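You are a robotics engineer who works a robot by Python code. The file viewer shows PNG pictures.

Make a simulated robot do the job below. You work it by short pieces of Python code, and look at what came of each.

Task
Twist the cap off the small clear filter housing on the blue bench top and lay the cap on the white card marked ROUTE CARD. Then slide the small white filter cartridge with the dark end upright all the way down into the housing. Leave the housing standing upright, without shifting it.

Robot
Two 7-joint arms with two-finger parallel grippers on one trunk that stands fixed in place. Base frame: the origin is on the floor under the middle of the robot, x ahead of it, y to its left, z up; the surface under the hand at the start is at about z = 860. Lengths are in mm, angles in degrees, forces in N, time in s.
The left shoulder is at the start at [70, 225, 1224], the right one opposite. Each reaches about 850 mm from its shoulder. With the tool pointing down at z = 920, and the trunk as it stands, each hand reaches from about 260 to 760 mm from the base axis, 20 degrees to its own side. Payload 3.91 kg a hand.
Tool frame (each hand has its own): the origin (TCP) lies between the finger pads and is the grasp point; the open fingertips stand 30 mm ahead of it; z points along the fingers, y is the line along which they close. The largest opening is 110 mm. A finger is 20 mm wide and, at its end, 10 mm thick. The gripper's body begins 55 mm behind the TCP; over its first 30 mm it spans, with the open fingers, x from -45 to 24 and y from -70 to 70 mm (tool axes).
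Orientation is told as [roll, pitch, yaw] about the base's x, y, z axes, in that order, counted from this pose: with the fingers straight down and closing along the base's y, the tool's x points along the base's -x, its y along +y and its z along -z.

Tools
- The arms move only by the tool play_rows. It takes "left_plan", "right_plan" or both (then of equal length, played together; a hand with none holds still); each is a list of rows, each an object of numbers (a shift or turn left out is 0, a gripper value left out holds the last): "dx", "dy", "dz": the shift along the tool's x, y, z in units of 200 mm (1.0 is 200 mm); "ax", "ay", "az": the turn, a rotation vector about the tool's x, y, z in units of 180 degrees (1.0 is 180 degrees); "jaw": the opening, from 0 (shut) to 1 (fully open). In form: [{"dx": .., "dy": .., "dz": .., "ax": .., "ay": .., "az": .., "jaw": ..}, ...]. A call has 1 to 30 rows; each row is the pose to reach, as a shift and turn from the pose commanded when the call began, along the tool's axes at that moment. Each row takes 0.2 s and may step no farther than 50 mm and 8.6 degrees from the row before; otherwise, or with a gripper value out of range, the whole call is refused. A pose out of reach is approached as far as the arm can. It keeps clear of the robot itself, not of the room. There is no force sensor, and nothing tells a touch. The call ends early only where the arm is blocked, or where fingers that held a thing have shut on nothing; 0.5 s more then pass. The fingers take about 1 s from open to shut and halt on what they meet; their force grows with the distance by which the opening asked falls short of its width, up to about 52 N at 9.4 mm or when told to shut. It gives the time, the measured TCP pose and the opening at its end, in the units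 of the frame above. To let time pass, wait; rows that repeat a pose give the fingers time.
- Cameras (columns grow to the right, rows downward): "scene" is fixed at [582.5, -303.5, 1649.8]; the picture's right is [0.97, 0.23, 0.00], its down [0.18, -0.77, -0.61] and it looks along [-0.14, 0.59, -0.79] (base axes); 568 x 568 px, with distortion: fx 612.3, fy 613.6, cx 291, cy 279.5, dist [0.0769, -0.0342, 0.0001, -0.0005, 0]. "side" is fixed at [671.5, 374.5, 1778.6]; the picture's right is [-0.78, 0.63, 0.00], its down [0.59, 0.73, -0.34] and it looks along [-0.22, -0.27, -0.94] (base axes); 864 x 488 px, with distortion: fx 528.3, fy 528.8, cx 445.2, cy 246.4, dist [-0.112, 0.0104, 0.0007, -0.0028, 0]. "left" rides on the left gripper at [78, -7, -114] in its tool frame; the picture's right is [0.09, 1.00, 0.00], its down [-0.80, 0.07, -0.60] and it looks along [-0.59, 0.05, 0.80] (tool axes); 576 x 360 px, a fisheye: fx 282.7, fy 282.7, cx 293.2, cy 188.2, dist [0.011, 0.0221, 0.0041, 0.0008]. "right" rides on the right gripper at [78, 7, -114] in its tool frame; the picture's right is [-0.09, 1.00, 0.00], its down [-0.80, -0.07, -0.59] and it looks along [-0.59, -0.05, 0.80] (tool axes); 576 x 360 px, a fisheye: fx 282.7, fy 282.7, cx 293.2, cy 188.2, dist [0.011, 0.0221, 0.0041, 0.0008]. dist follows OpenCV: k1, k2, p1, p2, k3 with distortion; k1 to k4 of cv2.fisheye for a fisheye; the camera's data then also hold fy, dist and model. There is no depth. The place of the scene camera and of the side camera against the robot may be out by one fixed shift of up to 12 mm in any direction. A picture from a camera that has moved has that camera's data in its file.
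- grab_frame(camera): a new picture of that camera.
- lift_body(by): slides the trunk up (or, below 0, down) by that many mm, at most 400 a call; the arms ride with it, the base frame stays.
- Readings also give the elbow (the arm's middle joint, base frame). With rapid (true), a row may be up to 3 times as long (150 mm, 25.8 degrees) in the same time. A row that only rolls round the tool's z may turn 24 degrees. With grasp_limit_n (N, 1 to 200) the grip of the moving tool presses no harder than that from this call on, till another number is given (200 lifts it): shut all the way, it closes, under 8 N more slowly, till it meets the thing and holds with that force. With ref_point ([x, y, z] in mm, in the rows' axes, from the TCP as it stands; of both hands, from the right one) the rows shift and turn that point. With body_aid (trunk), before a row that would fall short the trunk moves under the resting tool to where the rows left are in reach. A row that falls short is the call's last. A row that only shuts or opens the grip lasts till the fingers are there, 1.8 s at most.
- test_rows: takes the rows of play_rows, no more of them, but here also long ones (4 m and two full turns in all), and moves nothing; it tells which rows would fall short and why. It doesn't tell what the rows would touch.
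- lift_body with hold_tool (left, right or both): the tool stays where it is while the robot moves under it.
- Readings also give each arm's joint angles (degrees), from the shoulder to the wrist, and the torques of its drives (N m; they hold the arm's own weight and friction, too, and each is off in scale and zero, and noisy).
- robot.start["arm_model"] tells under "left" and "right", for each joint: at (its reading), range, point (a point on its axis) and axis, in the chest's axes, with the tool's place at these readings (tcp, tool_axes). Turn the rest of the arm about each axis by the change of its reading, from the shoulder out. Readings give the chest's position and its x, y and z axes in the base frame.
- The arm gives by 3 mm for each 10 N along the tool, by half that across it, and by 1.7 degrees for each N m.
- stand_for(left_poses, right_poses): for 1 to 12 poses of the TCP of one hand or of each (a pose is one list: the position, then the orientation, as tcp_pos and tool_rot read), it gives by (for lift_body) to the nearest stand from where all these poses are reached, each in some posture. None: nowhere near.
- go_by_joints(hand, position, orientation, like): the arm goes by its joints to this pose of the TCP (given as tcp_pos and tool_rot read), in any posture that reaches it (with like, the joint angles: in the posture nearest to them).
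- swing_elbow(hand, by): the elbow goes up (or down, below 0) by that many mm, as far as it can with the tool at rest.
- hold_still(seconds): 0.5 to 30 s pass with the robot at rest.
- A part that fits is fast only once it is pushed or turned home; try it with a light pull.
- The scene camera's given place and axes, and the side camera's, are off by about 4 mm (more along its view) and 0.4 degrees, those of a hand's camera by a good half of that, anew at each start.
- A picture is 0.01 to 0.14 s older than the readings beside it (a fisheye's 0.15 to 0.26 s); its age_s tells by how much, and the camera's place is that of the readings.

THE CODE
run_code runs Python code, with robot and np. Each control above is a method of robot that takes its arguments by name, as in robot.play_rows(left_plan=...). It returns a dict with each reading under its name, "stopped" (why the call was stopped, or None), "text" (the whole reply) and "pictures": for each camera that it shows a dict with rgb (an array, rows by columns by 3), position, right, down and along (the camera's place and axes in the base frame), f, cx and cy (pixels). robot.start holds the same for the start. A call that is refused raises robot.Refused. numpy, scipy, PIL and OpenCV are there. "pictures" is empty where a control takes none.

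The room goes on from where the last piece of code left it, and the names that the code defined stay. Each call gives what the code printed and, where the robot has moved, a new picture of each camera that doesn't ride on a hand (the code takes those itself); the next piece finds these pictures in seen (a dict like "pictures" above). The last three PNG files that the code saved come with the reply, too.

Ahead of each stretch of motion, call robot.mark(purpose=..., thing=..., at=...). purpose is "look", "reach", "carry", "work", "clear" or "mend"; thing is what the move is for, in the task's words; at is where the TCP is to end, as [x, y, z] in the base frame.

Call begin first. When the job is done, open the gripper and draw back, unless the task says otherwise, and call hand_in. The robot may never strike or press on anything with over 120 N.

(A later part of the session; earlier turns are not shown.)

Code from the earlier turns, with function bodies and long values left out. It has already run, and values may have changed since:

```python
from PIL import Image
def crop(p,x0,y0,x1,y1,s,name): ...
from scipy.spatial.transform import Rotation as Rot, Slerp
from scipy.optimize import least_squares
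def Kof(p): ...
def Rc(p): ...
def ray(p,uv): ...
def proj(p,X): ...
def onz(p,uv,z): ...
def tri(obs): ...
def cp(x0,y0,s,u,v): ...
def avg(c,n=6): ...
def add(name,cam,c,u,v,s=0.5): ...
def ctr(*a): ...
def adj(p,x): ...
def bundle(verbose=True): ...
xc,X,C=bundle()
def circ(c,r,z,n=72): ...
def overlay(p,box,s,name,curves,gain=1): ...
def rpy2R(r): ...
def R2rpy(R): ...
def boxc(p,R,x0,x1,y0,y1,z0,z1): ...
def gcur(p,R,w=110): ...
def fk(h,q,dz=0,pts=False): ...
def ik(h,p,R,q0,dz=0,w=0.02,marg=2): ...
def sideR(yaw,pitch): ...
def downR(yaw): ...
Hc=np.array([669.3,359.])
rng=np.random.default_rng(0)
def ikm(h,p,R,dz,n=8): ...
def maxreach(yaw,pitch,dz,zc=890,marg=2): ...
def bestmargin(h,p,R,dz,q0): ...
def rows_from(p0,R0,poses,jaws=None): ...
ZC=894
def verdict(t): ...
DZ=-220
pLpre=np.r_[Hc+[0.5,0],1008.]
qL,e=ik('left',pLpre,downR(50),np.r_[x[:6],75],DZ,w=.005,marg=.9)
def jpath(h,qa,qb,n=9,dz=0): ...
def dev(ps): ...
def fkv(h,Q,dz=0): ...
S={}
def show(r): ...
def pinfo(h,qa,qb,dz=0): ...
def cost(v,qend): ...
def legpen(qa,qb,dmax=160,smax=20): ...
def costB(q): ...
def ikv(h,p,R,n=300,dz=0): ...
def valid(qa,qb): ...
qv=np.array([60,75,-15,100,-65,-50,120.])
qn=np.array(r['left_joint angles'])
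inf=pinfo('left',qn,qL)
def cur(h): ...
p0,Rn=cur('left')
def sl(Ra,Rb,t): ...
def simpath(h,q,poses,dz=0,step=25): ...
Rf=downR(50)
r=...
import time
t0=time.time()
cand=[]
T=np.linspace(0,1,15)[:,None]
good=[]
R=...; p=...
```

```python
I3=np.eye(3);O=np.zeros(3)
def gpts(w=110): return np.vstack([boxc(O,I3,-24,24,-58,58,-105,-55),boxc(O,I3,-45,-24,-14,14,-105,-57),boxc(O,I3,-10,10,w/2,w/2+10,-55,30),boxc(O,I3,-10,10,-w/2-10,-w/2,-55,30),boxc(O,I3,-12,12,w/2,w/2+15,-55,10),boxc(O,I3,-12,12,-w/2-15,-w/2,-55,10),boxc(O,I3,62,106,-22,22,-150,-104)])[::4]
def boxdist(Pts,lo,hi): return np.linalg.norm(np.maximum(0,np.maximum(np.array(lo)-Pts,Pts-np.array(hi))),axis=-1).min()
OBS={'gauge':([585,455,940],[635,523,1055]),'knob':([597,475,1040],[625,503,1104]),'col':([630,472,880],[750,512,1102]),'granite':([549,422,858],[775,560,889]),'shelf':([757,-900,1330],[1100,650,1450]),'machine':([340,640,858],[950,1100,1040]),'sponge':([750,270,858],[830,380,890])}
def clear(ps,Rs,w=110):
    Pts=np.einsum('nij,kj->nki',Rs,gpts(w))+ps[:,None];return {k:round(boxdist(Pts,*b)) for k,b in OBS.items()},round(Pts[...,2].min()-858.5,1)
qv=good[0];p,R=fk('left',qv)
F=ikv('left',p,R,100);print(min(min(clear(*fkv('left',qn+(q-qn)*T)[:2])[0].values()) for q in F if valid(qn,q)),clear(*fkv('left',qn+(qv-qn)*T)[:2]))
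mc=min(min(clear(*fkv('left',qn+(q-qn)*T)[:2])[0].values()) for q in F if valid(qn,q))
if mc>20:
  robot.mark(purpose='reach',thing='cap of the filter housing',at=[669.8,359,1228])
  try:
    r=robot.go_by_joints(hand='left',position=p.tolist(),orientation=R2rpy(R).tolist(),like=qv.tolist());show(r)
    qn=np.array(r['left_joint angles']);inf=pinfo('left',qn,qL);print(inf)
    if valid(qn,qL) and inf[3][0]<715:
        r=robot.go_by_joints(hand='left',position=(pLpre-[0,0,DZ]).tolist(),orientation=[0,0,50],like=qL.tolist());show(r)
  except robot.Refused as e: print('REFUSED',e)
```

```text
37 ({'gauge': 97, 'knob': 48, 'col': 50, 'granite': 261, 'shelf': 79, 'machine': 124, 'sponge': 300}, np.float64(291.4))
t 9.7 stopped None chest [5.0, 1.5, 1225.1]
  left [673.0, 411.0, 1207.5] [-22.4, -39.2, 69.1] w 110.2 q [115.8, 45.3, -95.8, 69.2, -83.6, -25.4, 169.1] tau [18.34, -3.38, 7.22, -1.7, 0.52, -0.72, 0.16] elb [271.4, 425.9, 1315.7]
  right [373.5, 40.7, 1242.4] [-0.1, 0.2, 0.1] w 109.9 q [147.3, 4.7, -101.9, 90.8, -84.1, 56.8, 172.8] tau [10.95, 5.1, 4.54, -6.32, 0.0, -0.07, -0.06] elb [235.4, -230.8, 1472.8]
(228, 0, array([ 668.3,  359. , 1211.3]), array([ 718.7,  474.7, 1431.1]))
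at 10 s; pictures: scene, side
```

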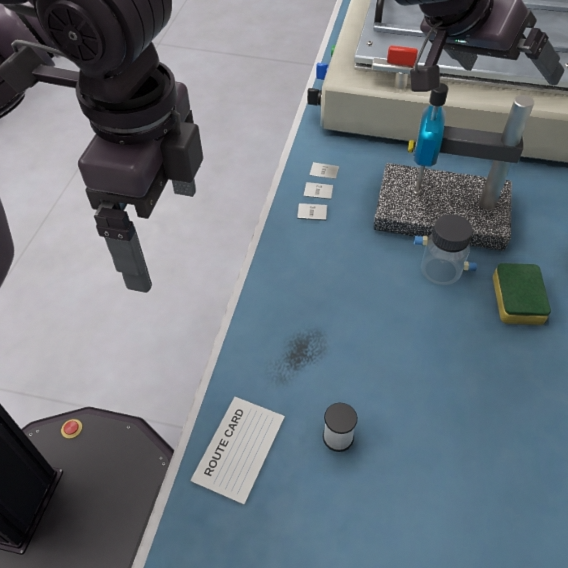

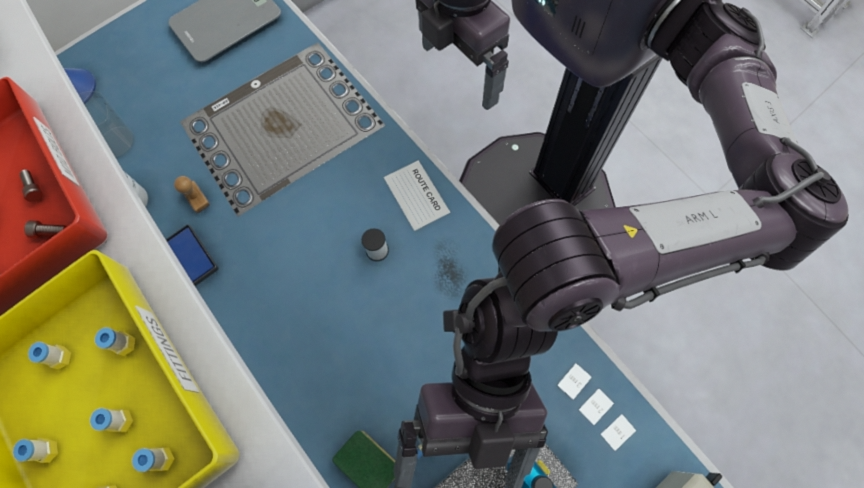

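```python
for tgt in [(669.8,359,1010),(669.8,359,1060),(669.8,359,1120),(669.8,359,1170),(680,300,1228),(685,240,1228),(640,340,1030),(620,320,1010),(655,415,1228)]:
    F=ikv('left',np.array(tgt,float),downR(60),200);print(tgt,len(F))
    F=F[np.argsort(F[:,4]+1000*np.sign(F[:,5]))]
    for q in F[::max(1,len(F)//6)]:
        c=clear(*fkv('left',qn+(q-qn)*T)[:2]);print('   ',q,fk('left',q,0,True)[2][3][0],pinfo('left',qn,q)[:2],min(c[0].items(),key=lambda kv:kv[1]))
p0,Rn=cur('left')
for z in [1010,1228]:
    r=robot.test_rows(left_plan=rows_from(p0,Rn,[([669.8,359,z],downR(50))]));print(r['text'])
```

```text
(669.8, 359, 1010) 51
    [ 86.8  19.2  -1.4   2.2 -70.3 -87.4 111.2] [ 354.1  323.3 1227.7] (96, 0) ('shelf', 0)
    [  74.2   14.9   20.2   22.9  -66.  -107.   105.2] [ 352.2  309.3 1163.4] (115, 0) ('shelf', 0)
    [  63.3    9.9   18.5   44.3  -35.8 -111.1   76.7] [ 341.4  283.4 1108.3] (163, 0) ('shelf', 0)
    [  59.9   10.5    9.1   50.    -7.8 -110.6   53.7] [ 334.5  282.9 1093.1] (183, 0) ('shelf', 0)
    [  61.7   12.3   -4.4   46.7   28.2 -110.9   24.6] [ 337.6  287.9 1102.1] (194, 0) ('shelf', 0)
    [  67.2   12.1  -12.6   36.8   51.4 -111.1    4.4] [ 348.7  283.9 1127.7] (206, 0) ('shelf', 0)
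    [ 87.    5.9   2.9   2.   70.2 -87.2 -16.2] [ 368.8  257.2 1228.3] (288, 0) ('shelf', 0)
(669.8, 359, 1060) 24
    [  89.3   18.7    9.7    4.1  -70.5 -100.1  111.4] [ 353.1  324.8 1240. ] (122, 0) ('shelf', 0)
    [ 90.7  19.    7.    2.  -70.1 -97.7 111.1] [ 352.5  325.1 1246.8] (122, 0) ('shelf', 0)
    [ 90.7  19.    7.    2.  -70.1 -97.7 111.1] [ 352.5  325.1 1246.8] (122, 0) ('shelf', 0)
    [  79.6   10.8  -21.3   21.5   66.7 -115.   -11.2] [ 364.5  274.2 1188.8] (230, 0) ('shelf', 0)
    [  79.7   10.7  -21.3   21.5   66.8 -115.   -11.3] [ 364.5  274.2 1188.9] (230, 0) ('shelf', 0)
    [  79.9   10.6  -21.2   21.    67.  -114.8  -11.6] [ 364.7  273.5 1190.2] (231, 0) ('shelf', 0)
(669.8, 359, 1120) 21
    [  91.    16.5   22.4    9.7  -65.9 -115.   107.6] [ 354.9  317.9 1247.2] (160, 0) ('shelf', 0)
    [  91.    16.5   22.4    9.8  -65.9 -115.   107.6] [ 355.   317.8 1247.2] (160, 0) ('shelf', 0)
    [  95.6   18.3   14.2    2.   -65.4 -107.6  107.4] [ 349.9  324.2 1270.6] (157, 0) ('shelf', 0)
    [  95.6   18.3   14.2    2.   -65.4 -107.6  107.4] [ 349.9  324.2 1270.6] (157, 0) ('shelf', 0)
    [  95.6   18.3   14.2    2.   -65.4 -107.6  107.4] [ 349.9  324.2 1270.6] (157, 0) ('shelf', 0)
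    [  91.     8.6  -22.8    9.8   65.8 -115.   -12.7] [ 367.3  262.5 1247.1] (261, 0) ('shelf', 0)
    [  91.     8.6  -22.8    9.8   65.8 -115.   -12.7] [ 367.3  262.5 1247.2] (261, 0) ('shelf', 0)
(669.8, 359, 1170) 33
    [  97.9   16.8   18.9    5.9  -57.7 -115.   101. ] [ 349.8  318.2 1281.9] (189, 0) ('shelf', 0)
    [  98.    16.8   18.8    5.8  -57.7 -115.   101. ] [ 349.8  318.2 1282.1] (189, 0) ('shelf', 0)
    [ 100.2   17.5   15.3    2.   -57.1 -111.8  100.5] [ 346.4  320.7 1293.2] (189, 0) ('shelf', 0)
    [  97.7    8.1  -22.2    5.8   57.7 -115.    -6.2] [ 362.8  260.  1282. ] (277, 0) ('shelf', 0)
    [  97.7    8.1  -22.2    5.8   57.7 -115.    -6.2] [ 362.8  260.  1282. ] (277, 0) ('shelf', 0)
    [  97.7    8.1  -22.2    5.8   57.7 -115.    -6.2] [ 362.8  260.  1282. ] (277, 0) ('shelf', 0)
    [  97.7    8.1  -22.2    5.9   57.7 -115.    -6.2] [ 362.8  260.  1282. ] (277, 0) ('shelf', 0)
(680, 300, 1228) 24
    [ 103.9   10.2   14.1    5.1  -41.  -115.    91.7] [ 350.9  283.5 1313.4] (228, 0) ('shelf', 0)
    [ 104.    10.2   14.1    5.1  -41.  -115.    91.7] [ 350.8  283.5 1313.6] (229, 0) ('shelf', 0)
    [ 104.    10.2   14.1    5.1  -41.  -115.    91.7] [ 350.8  283.5 1313.6] (229, 0) ('shelf', 0)
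    [ 105.7   10.6   12.3    2.   -40.3 -113.    91.1] [ 347.7  284.9 1322.1] (230, 0) ('shelf', 0)
    [ 103.8    3.3  -17.4    5.1   41.  -115.    14.3] [ 356.6  236.5 1313.6] (291, 0) ('shelf', 0)
    [ 103.8    3.3  -17.4    5.1   41.  -115.    14.3] [ 356.6  236.5 1313.5] (291, 0) ('shelf', 0)
(685, 240, 1228) 27
    [ 103.6    4.7   15.2    5.5  -40.3 -115.    96.6] [ 355.6  255.1 1312.5] (232, 0) ('shelf', 0)
    [ 103.6    4.7   15.2    5.5  -40.3 -115.    96.6] [ 355.5  255.1 1312.6] (232, 0) ('shelf', 0)
    [ 103.6    4.7   15.2    5.5  -40.3 -115.    96.6] [ 355.5  255.1 1312.6] (232, 0) ('shelf', 0)
    [ 103.5   -2.1  -15.8    5.5   40.3 -115.    20.6] [ 356.6  209.  1312.6] (294, 0) ('shelf', 0)
    [ 103.5   -2.1  -15.8    5.5   40.3 -115.    20.6] [ 356.6  209.  1312.6] (294, 0) ('shelf', 0)
    [ 103.5   -2.1  -15.8    5.5   40.3 -115.    20.6] [ 356.7  209.  1312.6] (294, 0) ('shelf', 0)
    [ 103.5   -2.1  -15.8    5.5   40.3 -115.    20.6] [ 356.7  209.1 1312.5] (294, 0) ('shelf', 0)
(640, 340, 1030) 24
    [ 106.7   21.  -128.9   35.5  -84.    35.4  161. ] [ 347.1  318.4 1293.6] (14, 0) ('gauge', 29)
    [ 112.6   20.4 -143.5   45.1  -71.9   46.3  172. ] [ 339.3  319.  1318.6] (14, 0) ('col', 38)
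    [117.2   1.7 147.   54.2  54.   54.2 -89.9] [ 344.   245.4 1345.7] (790, 0) ('col', 0)
    [112.6   0.8 138.   47.4  68.   48.6 -78.1] [ 352.3  243.  1325.3] (756, 0) ('col', 0)
    [108.7   0.6 129.9  41.   77.6  42.1 -69.6] [ 358.   244.  1307.6] (721, 0) ('gauge', 0)
    [105.5   0.8 122.5  35.5  84.   35.5 -63.7] [ 361.5  246.6 1293.7] (689, 0) ('gauge', 0)
(620, 320, 1010) 23
    [ 105.8   29.2 -117.2   50.2  -84.    22.9  168.9] [ 332.7  356.1 1288.6] (14, 0) ('col', 36)
    [ 105.8   29.2 -117.3   50.2  -84.    22.9  168.9] [ 332.7  356.1 1288.6] (14, 0) ('col', 36)
    [ 108.9   28.2 -124.9   52.8  -79.6   28.6  172. ] [ 330.8  352.9 1301.2] (15, 0) ('col', 38)
    [120.   -3.7 147.   65.3  48.8  48.5 -94.5] [ 338.2  216.8 1359.1] (815, 0) ('col', 0)
    [120.   -3.7 147.   65.3  48.8  48.5 -94.5] [ 338.2  216.7 1359.1] (815, 0) ('col', 0)
    [118.1  -4.9 143.   63.6  54.7  46.3 -90.1] [ 341.9  211.5 1351.1] (804, 0) ('col', 0)
    [104.  -10.3 111.9  50.2  84.   22.9 -68.5] [ 361.3  189.9 1288.6] (702, 0) ('gauge', 0)
    [104.  -10.3 112.   50.2  84.   22.9 -68.5] [ 361.3  189.9 1288.6] (702, 0) ('gauge', 0)
(655, 415, 1228) 30
    [ 104.5   20.8   11.2    5.5  -40.5 -115.    80.3] [ 335.   335.6 1312.7] (217, 0) ('shelf', 0)
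    [ 104.6   20.8   11.1    5.4  -40.5 -115.    80.3] [ 334.9  335.6 1312.9] (217, 0) ('shelf', 0)
    [ 104.9   20.9   10.7    4.8  -40.5 -114.6   80.2] [ 334.3  335.8 1314.6] (217, 0) ('shelf', 0)
    [ 105.9   13.4  -18.7    2.    39.8 -112.9    4.5] [ 346.8  288.6 1322.2] (283, 0) ('shelf', 0)
    [ 104.    14.   -19.9    5.4   40.5 -115.     3.8] [ 349.3  291.4 1312.9] (277, 0) ('shelf', 0)
    [ 104.    14.   -19.9    5.4   40.5 -115.     3.8] [ 349.3  291.4 1312.9] (277, 0) ('shelf', 0)
left hand would fall short: row 1 (row 1: joint 3 at its end (1 is at the shoulder); short by 14.0 mm and 3.0 degrees; another posture of the arm reaches the last pose; with body_aid the robot looks for a place from which the rows are in reach)
left hand would fall short: row 1 (row 1: joint 3, 5 at its end (1 is at the shoulder); short by 24.0 mm and 19.0 degrees; another posture of the arm reaches the last pose; with body_aid the robot looks for a place from which the rows are in reach)
at 10 s; pictures: scene, side
```

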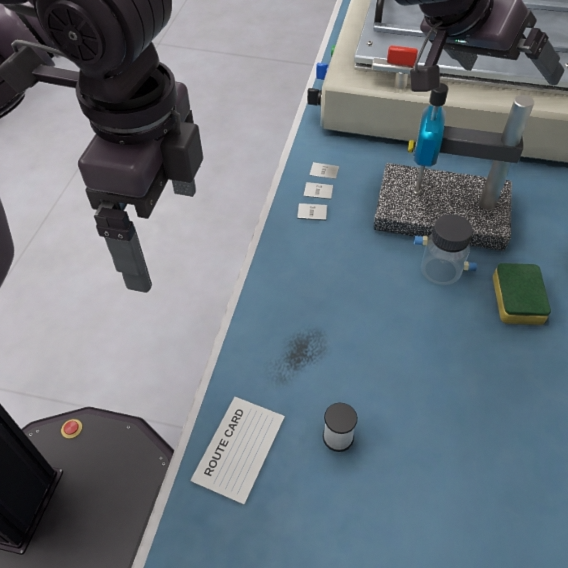

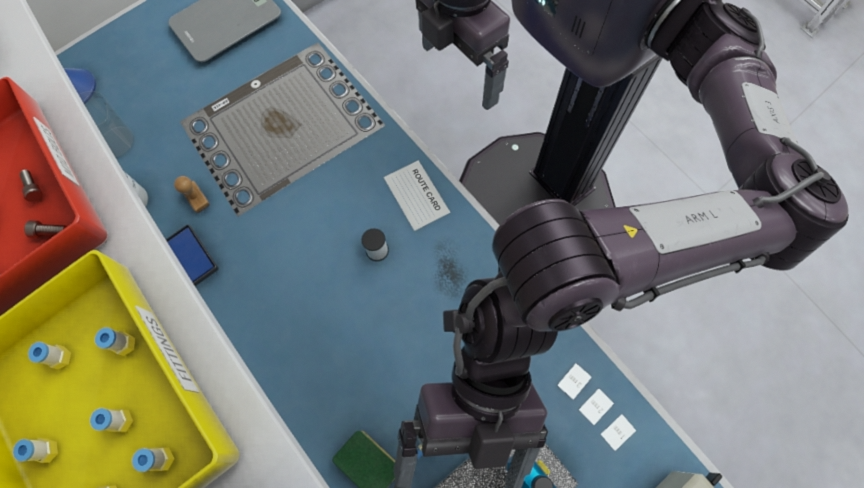

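```python
def swing(h,q,zt,dz=0):
    p,R=fk(h,q,dz);out=[q.copy()]
    for k in range(120):
        z=fk(h,q,dz,True)[2][3][0][2]
        if z<zt+1: break
        def f(x):
            a,B,J=fk(h,x,dz,True);return np.r_[a-p,np.degrees(Rot.from_matrix(B@R.T).as_rotvec())*4,.3*(J[3][0][2]-max(zt,z-8))]
        q2=least_squares(f,q,max_nfev=20).x
        if np.abs(q2-q).max()<.05: break
        q=q2;out.append(q)
    return np.array(out)
pT=pLpre+[0,0,220]
def aim(R,z):
    z=np.array(z,float);z/=np.linalg.norm(z);a=np.cross(R[:,2],z);return Rot.from_rotvec(a/np.linalg.norm(a)*np.arcsin(np.linalg.norm(a))).as_matrix()@R
for az,pit in [(36,46),(36,38),(36,30),(20,38),(10,40),(10,46),(0,46)]:
    R=aim(Rn,sideR(az,pit)[:,2]);q,e=simpath('left',qn,[(pT,R)])[0]
    sw=swing('left',q,1115);print(az,pit,q,e,'J5min',sw[:,4].min().round(1),'end',sw[-1],fk('left',sw[-1],0,True)[2][3][0])
    print('    ->',simpath('left',sw[-1],[(pT,downR(50))]))
```

```text
36 46 [ 120.7   38.4 -102.    66.9  -83.9  -18.6  171.9] 12.1 J5min -116.5 end [  87.9   23.6  -22.    50.1 -116.5  -79.7  165.3] [ 348.2  338.8 1231.9]
    -> [(array([ 104. ,    8.6,  -18.8,    4.8,   41.3, -114.9,   -1.5]), np.float64(0.2))]
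36 38 [112.2  43.7 -89.2  75.  -83.9 -34.7 171.9] 14.3 J5min -114.1 end [  78.9   24.1  -15.9   62.8 -113.5  -86.7  162. ] [ 344.4  343.  1189.6]
    -> [(array([ 104. ,    8.6,  -18.8,    4.8,   41.3, -114.9,   -1.5]), np.float64(0.2))]
36 30 [102.3  46.5 -77.2  81.8 -83.9 -49.9 171.9] 10.4 J5min -95.2 end [ 62.1  26.8  -9.8  84.5 -74.5 -91.5 125. ] [ 316.9  357.7 1115. ]
    -> [(array([ 104. ,    8.6,  -18.8,    4.8,   41.3, -114.9,   -1.5]), np.float64(0.2))]
20 38 [115.   52.1 -92.2  83.9 -74.5 -26.2 170.7] 0.0 J5min -110.2 end [  71.5   22.9   -1.7   72.3 -109.7  -83.1  151.7] [ 338.4  341.6 1154.8]
    -> [(array([ 104.4,   15.7,   12.7,    4.8,  -41.3, -114.9,   76.4]), np.float64(0.2))]
10 40 [113.8  55.7 -89.7  83.7 -70.7 -18.7 165.9] 0.0 J5min -107.9 end [  71.    23.3    3.6   71.6 -107.6  -76.6  145.4] [ 336.4  345.1 1153. ]
    -> [(array([ 104. ,    8.6,  -18.8,    4.8,   41.3, -114.9,   -1.5]), np.float64(0.2))]
10 46 [114.6  51.4 -88.9  76.5 -76.6 -14.5 165.5] 0.0 J5min -112.1 end [  78.1   25.7   -4.1   62.6 -112.   -72.   153. ] [ 339.2  354.  1187.5]
    -> [(array([ 104.4,   15.7,   12.7,    4.8,  -41.3, -114.9,   76.4]), np.float64(0.2))]
0 46 [113.3  54.2 -87.   76.3 -73.6  -8.3 161.8] 0.0 J5min -109.3 end [  77.    26.5    0.2   62.2 -109.2  -66.7  146.8] [ 335.8  359.4 1182.9]
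    -> [(array([ 104. ,    8.6,  -18.8,    4.8,   41.3, -114.9,   -1.5]), np.float64(0.2))]
at 10 s; pictures: none, as the robot has not moved
```

```python
for tgt in [(669.8,359,1040),(680,305,1050)]:
  F=ikv('left',np.array(tgt,float),downR(50),200);F=F[F[:,4]<-20];F=F[np.argsort(F[:,3])];F=F[np.linspace(0,len(F)-1,5).astype(int)];print(F)
  for pS in [(660,330,1110),(670,310,1090),(660,300,1070),(650,290,1060)]:
    for t in [.6,.8,.95]:
        R=sl(Rn,downR(40),t);q,e=simpath('left',qn,[(pS,R)])[0]
        if e>.5: continue
        cs=[clear(*fkv('left',q+(qq-q)*T)[:2],85)[0] for qq in F]
        print(tgt,pS,t,q,[pinfo('left',q,qq)[:2] for qq in F],[min(c.items(),key=lambda kv:kv[1]) for c in cs])
```

```text
[[  89.1   19.1    3.7    2.   -70.6  -93.6  101.4]
 [  89.1   19.1    3.7    2.   -70.6  -93.6  101.4]
 [  89.1   19.1    3.7    2.   -70.6  -93.6  101.4]
 [  67.     9.6   21.    42.9  -40.1 -114.7   70.3]
 [  63.7    9.8   14.    48.5  -20.9 -113.8   54.3]]
(669.8, 359, 1040) (660, 330, 1110) 0.6 [ 114.1   31.4 -111.1   55.2  -83.9    7.5  160. ] [(150, 0), (150, 0), (150, 0), (216, 0), (233, 0)] [('shelf', 9), ('shelf', 9), ('shelf', 9), ('shelf', 0), ('shelf', 0)]
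(669.8, 359, 1040) (660, 330, 1110) 0.8 [ 115.7   20.5 -128.4   39.8  -83.9   31.   148.9] [(122, 0), (122, 0), (122, 0), (227, 0), (250, 0)] [('shelf', 34), ('shelf', 34), ('shelf', 34), ('shelf', 33), ('shelf', 32)]
(669.8, 359, 1040) (670, 310, 1090) 0.6 [ 109.7   28.9 -106.7   52.5  -83.9    3.8  160.5] [(143, 0), (143, 0), (143, 0), (198, 0), (215, 0)] [('shelf', 20), ('shelf', 20), ('shelf', 20), ('shelf', 8), ('shelf', 10)]
(669.8, 359, 1040) (670, 310, 1090) 0.8 [ 111.7   17.9 -124.8   36.2  -83.9   28.3  149.4] [(110, 0), (110, 0), (110, 0), (207, 0), (229, 0)] [('gauge', 50), ('gauge', 50), ('gauge', 50), ('gauge', 50), ('gauge', 50)]
(669.8, 359, 1040) (660, 300, 1070) 0.6 [ 107.    31.6 -103.2   58.4  -83.9   -0.1  164. ] [(169, 0), (169, 0), (169, 0), (212, 0), (227, 0)] [('shelf', 20), ('shelf', 20), ('shelf', 20), ('shelf', 7), ('shelf', 7)]
(669.8, 359, 1040) (660, 300, 1070) 0.8 [ 110.2   23.  -117.    44.8  -83.9   19.8  153.9] [(143, 0), (143, 0), (143, 0), (214, 0), (233, 0)] [('shelf', 43), ('shelf', 43), ('shelf', 43), ('shelf', 34), ('shelf', 34)]
(669.8, 359, 1040) (660, 300, 1070) 0.95 [ 109.5   11.4 -138.8   29.8  -83.4   46.4  144.4] [(108, 0), (108, 0), (108, 0), (225, 2), (249, 11)] [('gauge', 50), ('gauge', 50), ('gauge', 50), ('gauge', 50), ('gauge', 50)]
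(669.8, 359, 1040) (650, 290, 1060) 0.6 [ 106.1   33.1 -102.2   63.3  -83.9   -1.7  167.3] [(184, 0), (184, 0), (184, 0), (227, 0), (240, 0)] [('shelf', 18), ('shelf', 18), ('shelf', 18), ('shelf', 4), ('shelf', 4)]
(669.8, 359, 1040) (650, 290, 1060) 0.8 [ 109.5   26.  -113.5   51.3  -83.9   15.9  157.6] [(166, 0), (166, 0), (166, 0), (226, 0), (244, 0)] [('shelf', 31), ('shelf', 31), ('shelf', 31), ('shelf', 20), ('shelf', 20)]
(669.8, 359, 1040) (650, 290, 1060) 0.95 [ 110.4   17.  -128.5   38.9  -83.9   35.5  148.7] [(140, 0), (140, 0), (140, 0), (227, 0), (249, 0)] [('gauge', 50), ('gauge', 50), ('gauge', 50), ('gauge', 50), ('gauge', 50)]
[[  89.9   13.9    5.2    2.   -69.9  -95.6  105.9]
 [  89.9   13.9    5.2    2.   -69.9  -95.6  105.9]
 [  89.9   13.9    5.2    2.   -69.9  -95.6  105.9]
 [  89.9   13.9    5.2    2.   -69.9  -95.6  105.9]
 [  65.2    5.2   11.7   48.2  -20.6 -114.6   59.2]]
(680, 305, 1050) (660, 330, 1110) 0.6 [ 114.1   31.4 -111.1   55.2  -83.9    7.5  160. ] [(158, 0), (158, 0), (158, 0), (158, 0), (249, 0)] [('shelf', 2), ('shelf', 2), ('shelf', 2), ('shelf', 2), ('shelf', 0)]
(680, 305, 1050) (660, 330, 1110) 0.8 [ 115.7   20.5 -128.4   39.8  -83.9   31.   148.9] [(136, 0), (136, 0), (136, 0), (136, 0), (264, 0)] [('shelf', 26), ('shelf', 26), ('shelf', 26), ('shelf', 26), ('shelf', 27)]
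(680, 305, 1050) (670, 310, 1090) 0.6 [ 109.7   28.9 -106.7   52.5  -83.9    3.8  160.5] [(148, 0), (148, 0), (148, 0), (148, 0), (230, 0)] [('shelf', 11), ('shelf', 11), ('shelf', 11), ('shelf', 11), ('shelf', 6)]
(680, 305, 1050) (670, 310, 1090) 0.8 [ 111.7   17.9 -124.8   36.2  -83.9   28.3  149.4] [(121, 0), (121, 0), (121, 0), (121, 0), (248, 0)] [('shelf', 50), ('shelf', 50), ('shelf', 50), ('shelf', 50), ('shelf', 47)]
(680, 305, 1050) (660, 300, 1070) 0.6 [ 107.    31.6 -103.2   58.4  -83.9   -0.1  164. ] [(172, 0), (172, 0), (172, 0), (172, 0), (240, 0)] [('shelf', 12), ('shelf', 12), ('shelf', 12), ('shelf', 12), ('shelf', 5)]
(680, 305, 1050) (660, 300, 1070) 0.8 [ 110.2   23.  -117.    44.8  -83.9   19.8  153.9] [(150, 0), (150, 0), (150, 0), (150, 0), (250, 0)] [('shelf', 34), ('shelf', 34), ('shelf', 34), ('shelf', 34), ('shelf', 30)]
(680, 305, 1050) (660, 300, 1070) 0.95 [ 109.5   11.4 -138.8   29.8  -83.4   46.4  144.4] [(119, 0), (119, 0), (119, 0), (119, 0), (267, 19)] [('shelf', 88), ('shelf', 88), ('shelf', 88), ('shelf', 88), ('shelf', 78)]
(680, 305, 1050) (650, 290, 1060) 0.6 [ 106.1   33.1 -102.2   63.3  -83.9   -1.7  167.3] [(184, 0), (184, 0), (184, 0), (184, 0), (250, 0)] [('shelf', 10), ('shelf', 10), ('shelf', 10), ('shelf', 10), ('shelf', 2)]
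(680, 305, 1050) (650, 290, 1060) 0.8 [ 109.5   26.  -113.5   51.3  -83.9   15.9  157.6] [(165, 0), (165, 0), (165, 0), (165, 0), (257, 0)] [('shelf', 22), ('shelf', 22), ('shelf', 22), ('shelf', 22), ('shelf', 18)]
(680, 305, 1050) (650, 290, 1060) 0.95 [ 110.4   17.  -128.5   38.9  -83.9   35.5  148.7] [(139, 0), (139, 0), (139, 0), (139, 0), (266, 0)] [('shelf', 58), ('shelf', 58), ('shelf', 58), ('shelf', 58), ('shelf', 51)]
at 10 s; pictures: none, as the robot has not moved
```

```python
from scipy.interpolate import PchipInterpolator
def path(p0,R0,wps,step=35,astep=7.0,nmin=2):
    Ps=np.array([p0]+[w[0] for w in wps],float);Rs=[R0]+[w[1] for w in wps]
    d=[max(np.linalg.norm(Ps[i+1]-Ps[i])/step,np.degrees(Rot.from_matrix(Rs[i].T@Rs[i+1]).magnitude())/astep,1e-3) for i in range(len(wps))]
    s=np.r_[0,np.cumsum(d)];n=max(nmin,int(np.ceil(s[-1]))+1)
    w=np.ones(n);w[0]=w[-1]=.5;u=np.minimum(np.cumsum(w)/w.sum()*s[-1],s[-1])
    return list(zip(PchipInterpolator(s,Ps)(u),Slerp(s,Rot.from_matrix(Rs))(u).as_matrix()))
def plan(h,wps,jaw=None,base=None,**k):
    p0,R0=base or cur(h);ps=path(p0,R0,wps,**k)
    return rows_from(p0,R0,ps,[None if jaw is None else jaw/110]*len(ps)),ps
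def short(h,rows):
    t=robot.test_rows(**{h+'_plan':rows})['text'];return t
R=sl(Rn,downR(40),.88);rows,ps=plan('left',[((668,305,1075),R)],jaw=80)
print(len(rows),clear(np.array([p for p,_ in ps]),np.array([R for _,R in ps])));t=short('left',rows);print(t)
if 'row ' not in t.split('short')[-1][:12] and 'short by' not in t:
    robot.mark(purpose='reach',thing='cap of the filter housing',at=[669.8,359,1040])
    r=robot.play_rows(left_plan=rows);show(r);qn=np.array(r['left_joint angles'])
    F=ikv('left',np.array([669.8,359,1040]),downR(50),300);F=F[np.argsort(F[:,4])]
    for q in F[::3]:
        c=clear(*fkv('left',qn+(q-qn)*T)[:2],80);print('   ',q,pinfo('left',qn,q)[:2],min(c[0].items(),key=lambda kv:kv[1]))
    L2=avg('left');Image.fromarray(L2['rgb']).resize((1152,720),Image.BICUBIC).save('a.png')
```

```text
8 ({'gauge': 67, 'knob': 54, 'col': 50, 'granite': 167, 'shelf': 85, 'machine': 220, 'sponge': 160}, np.float64(184.1))
every row is in reach
at 10 s; pictures: scene, side
```

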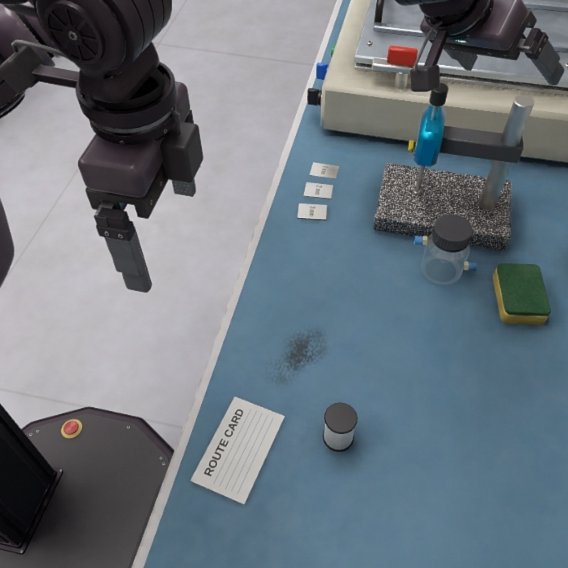

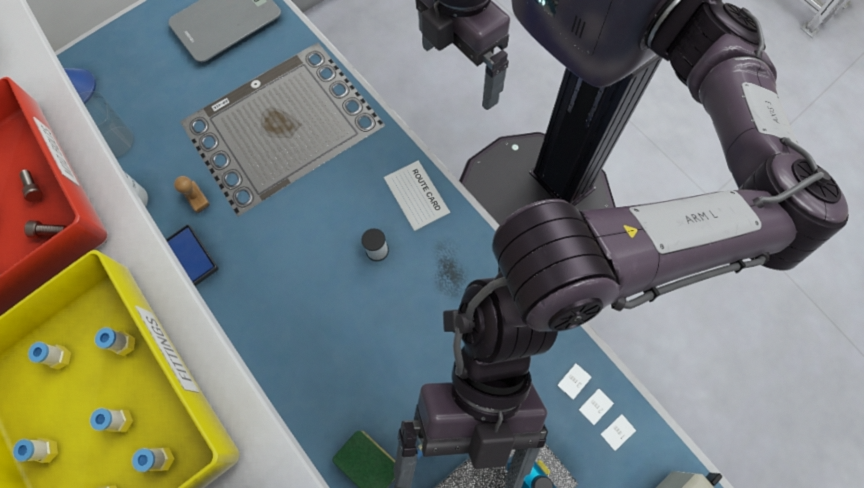

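```python
OKT='every row is in reach'
robot.mark(purpose='reach',thing='cap of the filter housing',at=[669.8,359,1040])
r=robot.play_rows(left_plan=rows);show(r);qn=np.array(r['left_joint angles'])
F=ikv('left',np.array([669.8,359,1040]),downR(50),300);F=F[np.argsort(F[:,4])]
for q in F[::3]:
    c=clear(*fkv('left',qn+(q-qn)*T)[:2],80);print('   ',q,pinfo('left',qn,q)[:2],min(c[0].items(),key=lambda kv:kv[1]))
L2=avg('left');overlay(adj(L2,xc[12:18]),(0,0,576,360),2,'a.png',[circ(Hc,28,959.5),circ(Hc,31,858.5)])
```

```text
t 12.5 stopped None chest [5.4, 1.3, 1224.6]
  left [669.5, 306.1, 1074.2] [-1.2, -5.2, 42.7] w 80.2 q [110.6, 14.9, -130.5, 33.3, -83.7, 35.9, 147.3] tau [22.37, -1.51, 2.61, -5.61, -0.13, -0.09, 0.09] elb [351.7, 289.4, 1315.8]
  right [373.7, 40.2, 1243.7] [-0.1, 0.2, 0.2] w 109.9 q [147.4, 4.6, -101.8, 90.7, -84.2, 56.9, 172.8] tau [11.33, 5.33, 4.01, -6.28, 0.0, -0.07, -0.13] elb [234.0, -226.7, 1473.1]
   ["left joints allow a turn about the tool's z of: [330.0, -20.0]"]
    [  83.2   17.6   15.2   11.2  -70.9 -103.8  101.2] (114, 0) ('gauge', 51)
    [ 89.1  19.1   3.7   2.  -70.6 -93.6 101.4] (110, 0) ('gauge', 51)
    [ 89.1  19.1   3.7   2.  -70.6 -93.6 101.4] (110, 0) ('gauge', 51)
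    [ 89.1  19.1   3.7   2.  -70.6 -93.6 101.4] (110, 0) ('gauge', 51)
    [ 89.1  19.1   3.7   2.  -70.6 -93.6 101.4] (110, 0) ('gauge', 51)
    [ 89.2  19.1   3.6   2.  -70.6 -93.6 101.4] (110, 0) ('gauge', 51)
    [  76.3   13.6   24.8   24.3  -65.4 -113.1   94.4] (148, 0) ('gauge', 51)
    [  75.1   12.8   25.4   26.8  -63.5 -113.9   92.3] (156, 0) ('gauge', 51)
    [  73.7   12.    25.7   29.8  -60.7 -114.6   89.4] (166, 0) ('gauge', 51)
    [  73.2   11.8   25.7   30.7  -59.8 -114.7   88.5] (170, 0) ('gauge', 51)
    [  69.1   10.    23.5   39.   -48.2 -115.    77.5] (200, 0) ('gauge', 51)
    [  67.9    9.7   22.1   41.4  -43.6 -114.8   73.4] (209, 0) ('gauge', 51)
    [  65.3    9.5   17.9   46.   -31.4 -114.2   62.9] (227, 0) ('gauge', 51)
    [  64.7    9.6   16.7   46.9  -28.1 -114.1   60.2] (230, 0) ('gauge', 51)
    [  63.5    9.9   13.4   48.8  -19.2 -113.7   52.9] (238, 0) ('gauge', 51)
    [  62.5   10.8    7.6   50.4   -4.6 -113.5   41.1] (247, 0) ('gauge', 51)
    [  62.4   11.4    4.3   50.4    3.6 -113.4   34.6] (251, 0) ('gauge', 51)
    [  63.3   12.6   -2.2   48.8   19.3 -113.7   21.9] (255, 0) ('gauge', 51)
    [  64.2   13.1   -5.6   47.1   27.2 -114.    15.4] (258, 0) ('gauge', 51)
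    [  64.6   13.2   -6.7   46.5   29.7 -114.1   13.4] (259, 0) ('gauge', 51)
    [  65.4   13.4   -8.5   45.2   33.8 -114.3    9.9] (261, 0) ('shelf', 49)
    [  66.6   13.5  -11.    43.    39.7 -114.6    4.8] (264, 0) ('shelf', 43)
    [  67.    13.6  -11.7   42.3   41.4 -114.7    3.4] (265, 0) ('shelf', 41)
    [  68.3   13.5  -13.7   40.1   46.2 -114.9   -0.8] (269, 0) ('shelf', 35)
    [  69.5   13.4  -15.3   37.9   50.1 -115.    -4.4] (273, 0) ('shelf', 29)
    [  73.3   12.3  -18.5   30.5   59.9 -114.7  -13.8] (288, 0) ('shelf', 6)
    [  75.7   11.2  -19.    25.7   64.4 -113.5  -18.4] (300, 0) ('shelf', 0)
    [  77.3   10.4  -18.6   22.6   66.5 -112.3  -20.8] (308, 0) ('shelf', 0)
    [  78.3    9.8  -18.    20.7   67.7 -111.3  -22.1] (313, 0) ('shelf', 0)
    [ 89.2   6.   -3.3   2.   70.6 -93.6 -26.5] (370, 0) ('shelf', 0)
at 13 s; pictures: scene, side, a.png
```

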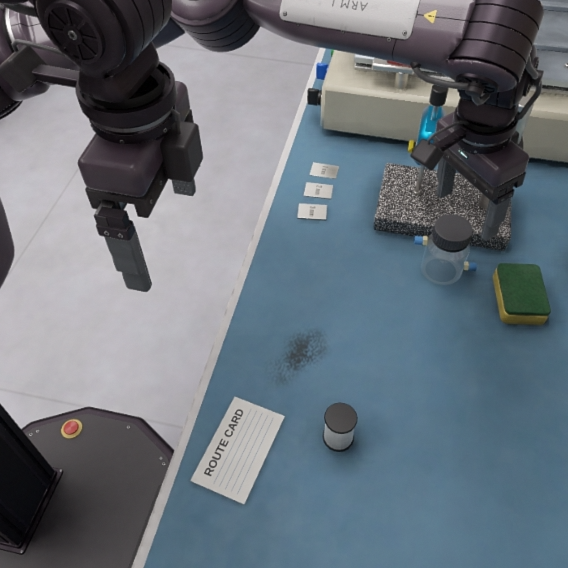

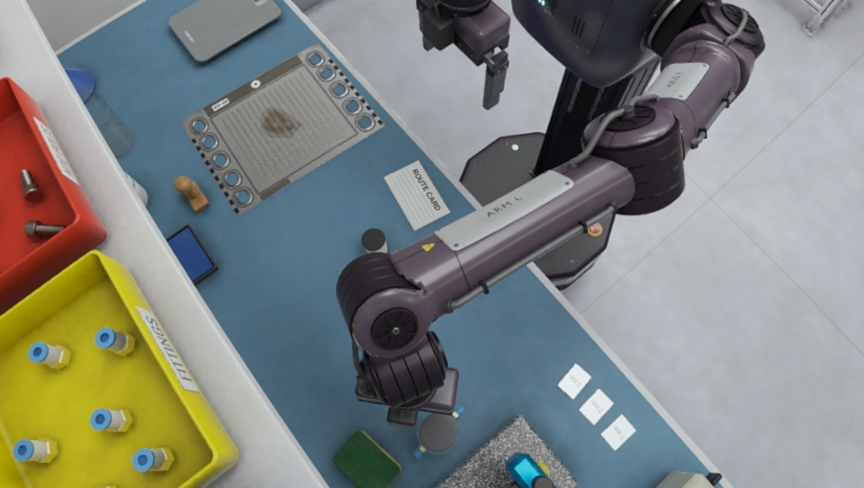

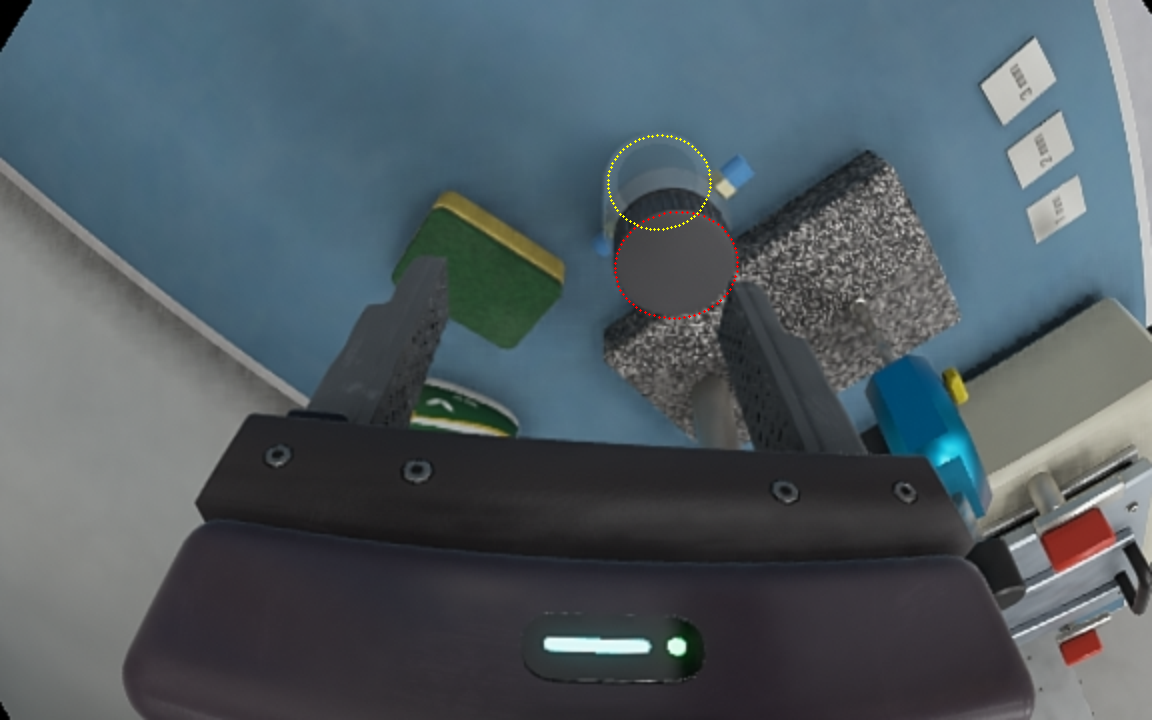

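```python
robot.mark(purpose='reach',thing='cap of the filter housing',at=[669.8,359,1040])
try:
    r=robot.go_by_joints(hand='left',position=[669.8,359,1040],orientation=[0,0,50],like=[84,17.6,14,10,-70.9,-103,101.2]);show(r);qn=np.array(r['left_joint angles'])
    L3=avg('left');overlay(adj(L3,xc[12:18]),(0,0,576,360),2,'a.png',[circ(Hc,28,959.5),circ(Hc,31,858.5)])
    for z in [1100,1170,1195,1230,1260]:
        print(z,short('left',rows_from(*cur('left'),[(np.r_[Hc,z],downR(50))])))
except robot.Refused as e: print('REFUSED',e)
```

```text
t 17.9 stopped None chest [6.2, 1.9, 1223.9]
  left [670.1, 359.6, 1039.4] [-0.3, 0.0, 50.1] w 80.2 q [83.0, 17.5, 18.7, 11.5, -76.2, -106.8, 105.9] tau [22.73, 0.0, 0.41, 7.64, -0.09, -0.02, 0.09] elb [352.9, 324.2, 1208.9]
  right [374.0, 39.7, 1243.6] [-0.1, 0.2, 0.1] w 109.9 q [147.3, 4.7, -101.8, 90.9, -84.1, 56.8, 172.9] tau [11.48, 5.07, 4.45, -6.17, 0.03, -0.01, -0.13] elb [237.0, -233.3, 1476.0]
1100 every row is in reach
1170 every row is in reach
1195 every row is in reach
1230 every row is in reach
1260 every row is in reach
at 18 s; pictures: scene, side, a.png
```

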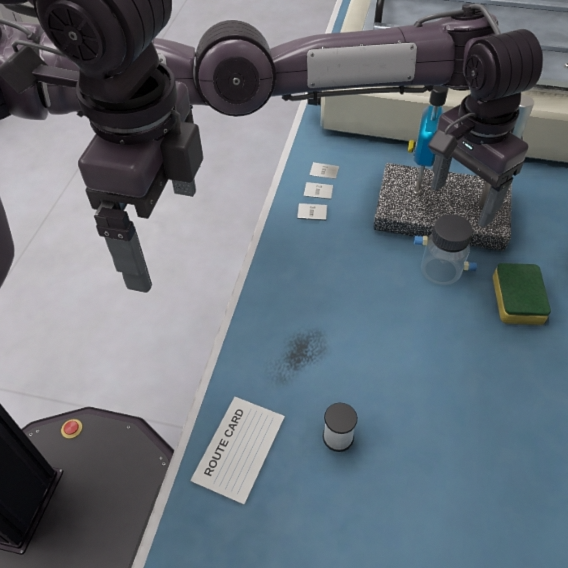

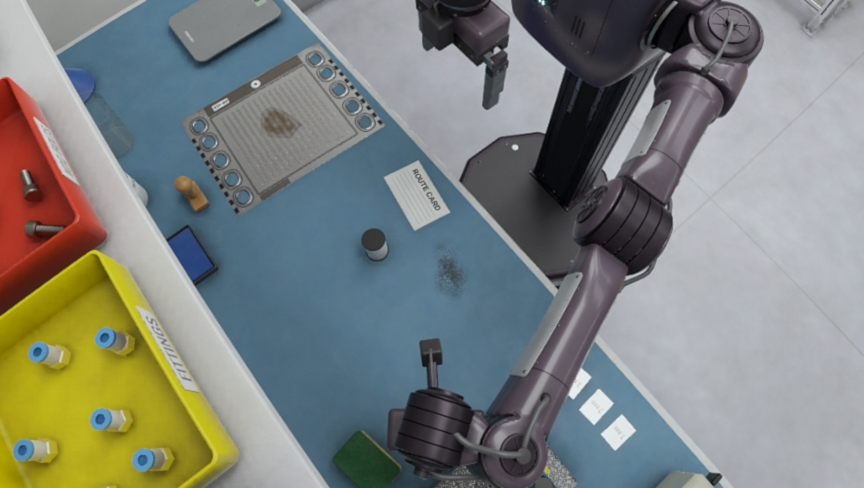

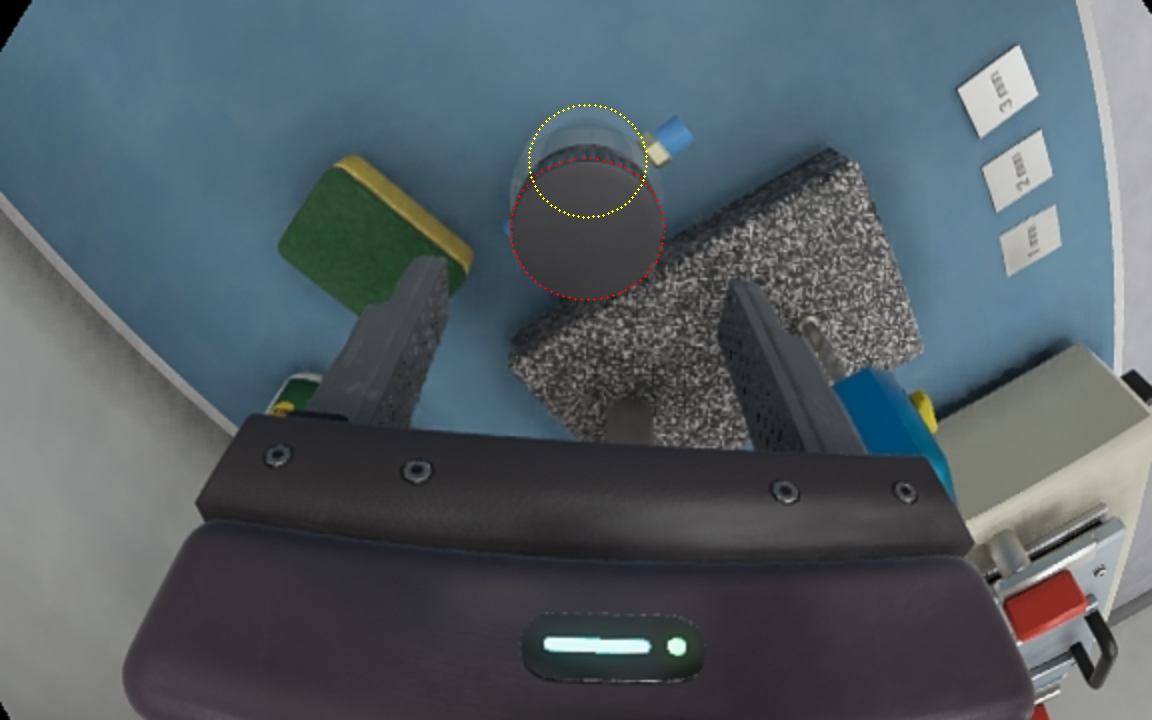

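```python
def unwrap(rows):
    prev=np.zeros(3)
    for r in rows:
        a=np.array([r['ax'],r['ay'],r['az']]);n=np.linalg.norm(a)
        if n>1e-6:
            b=a-2*a/n
            if np.linalg.norm(b-prev)<np.linalg.norm(a-prev): a=b
        r['ax'],r['ay'],r['az']=map(float,a);prev=a
    return rows
p0,Rn=cur('right');qr=np.array(S['right_joint angles'])
RR=sideR(54,12);Rpre=sideR(54,22)
pRpre=np.r_[Hc,ZC+220+25]-RR[:,2]*220;print(pRpre)
rv=Rot.from_matrix(Rpre@Rn.T).as_rotvec();ang=np.linalg.norm(rv);rv2=rv-2*np.pi*rv/ang;print(np.degrees(ang),rv2/np.linalg.norm(rv2))
n=30;w=np.ones(n);w[0]=w[-1]=.5;u=np.cumsum(w)/w.sum()
geo=[(p0+(pRpre-p0)*t,Rot.from_rotvec(rv2*t).as_matrix()@Rn) for t in u]
tilt=Rot.from_matrix(Rpre@downR(234).T).as_rotvec()
nat=[(p0+(pRpre-p0)*t,Rot.from_rotvec(tilt*t).as_matrix()@downR(234*t)) for t in u]
for nm,ps in [('geo',geo),('nat',nat)]:
    print(nm,max(np.degrees(Rot.from_matrix(a[1].T@b[1]).magnitude()) for a,b in zip(ps,ps[1:])),[np.round(R[:,2],2).tolist() for _,R in ps[4::5]])
    for o in simpath('right',qr,ps)[4::5]: print('   ',*o)
    for back in [17,21]:
        print(short('right',unwrap(rows_from(p0,Rn,ps[2::3]+[(np.r_[Hc,ZC+220]-RR[:,2]*95,RR),(np.r_[Hc,ZC+220]-RR[:,2]*back,RR)]))))
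crop(L3,240,40,370,160,8,'a.png');crop(L2,280,55,400,170,8,'b.png');crop(L3,440,10,560,230,4,'c.png')
```

```text
[ 542.8  184.9 1184.7]
135.86039212615933 [-0.5 -0.3  0.8]
geo 7.728951995649699 [[0.23, -0.27, -0.93], [0.57, -0.36, -0.74], [0.84, -0.2, -0.5], [0.94, 0.14, -0.32], [0.81, 0.52, -0.28], [0.54, 0.75, -0.37]]
    [ 158.8  -15.8 -115.1   82.   -81.6   58.3  140.8] 0.0
    [ 158.1  -22.9 -111.    83.2  -83.9   36.2  116.8] 1.7
    [ 155.2  -22.7 -108.6   93.   -79.5    9.2   98.1] 0.0
    [ 157.8  -19.3 -116.2  105.8  -59.4  -14.3   74.5] 0.0
    [ 159.8  -15.7 -134.   110.2  -17.8  -28.5   29.9] 0.0
    [ 149.8  -10.8 -146.9   99.7   15.9  -14.6  -19.5] 0.0
right hand would fall short: row 2, 3, 4, 5, 6, 7, 8, 9, 10, 11, 12 (row 2: the arm would meet the robot's body; short by 8.0 mm and 8.0 degrees; no clear posture reaches the last pose from here; with body_aid the robot looks for a place from which the rows are in reach)
right hand would fall short: row 2, 3, 4, 5, 6, 7, 8, 9, 10, 11, 12 (row 2: the arm would meet the robot's body; short by 8.0 mm and 8.0 degrees; another posture of the arm reaches the last pose; with body_aid the robot looks for a place from which the rows are in reach)
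nat 8.402221756709201 [[0.11, 0.15, -0.98], [0.22, 0.31, -0.93], [0.33, 0.45, -0.83], [0.42, 0.58, -0.7], [0.5, 0.68, -0.54], [0.54, 0.75, -0.37]]
    [ 145.5    8.9 -103.1   94.8  -69.    48.2  147.3] 0.0
    [ 145.1   12.1 -107.    99.4  -53.    37.8  115.8] 0.0
    [ 145.6   12.8 -113.4  102.8  -37.5   26.    81.3] 0.0
    [ 146.    10.5 -121.6  104.3  -22.    13.1   44.6] 0.0
    [ 145.8    4.8 -130.9  103.5   -5.9   -0.5    6.7] 0.0
    [ 144.6   -3.9 -140.3   99.9    9.   -13.3  -26.9] 0.0
right hand would fall short: row 12 (row 12: the arm would meet the robot's body; short by 7.0 mm and 0.0 degrees; no clear posture reaches the last pose from here; with body_aid the robot looks for a place from which the rows are in reach)
right hand would fall short: row 12 (row 12: the arm would meet the robot's body; short by 5.0 mm and 0.0 degrees; another posture of the arm reaches the last pose; with body_aid the robot looks for a place from which the rows are in reach)
at 18 s; pictures: scene, side, a.png, b.png, c.png
```

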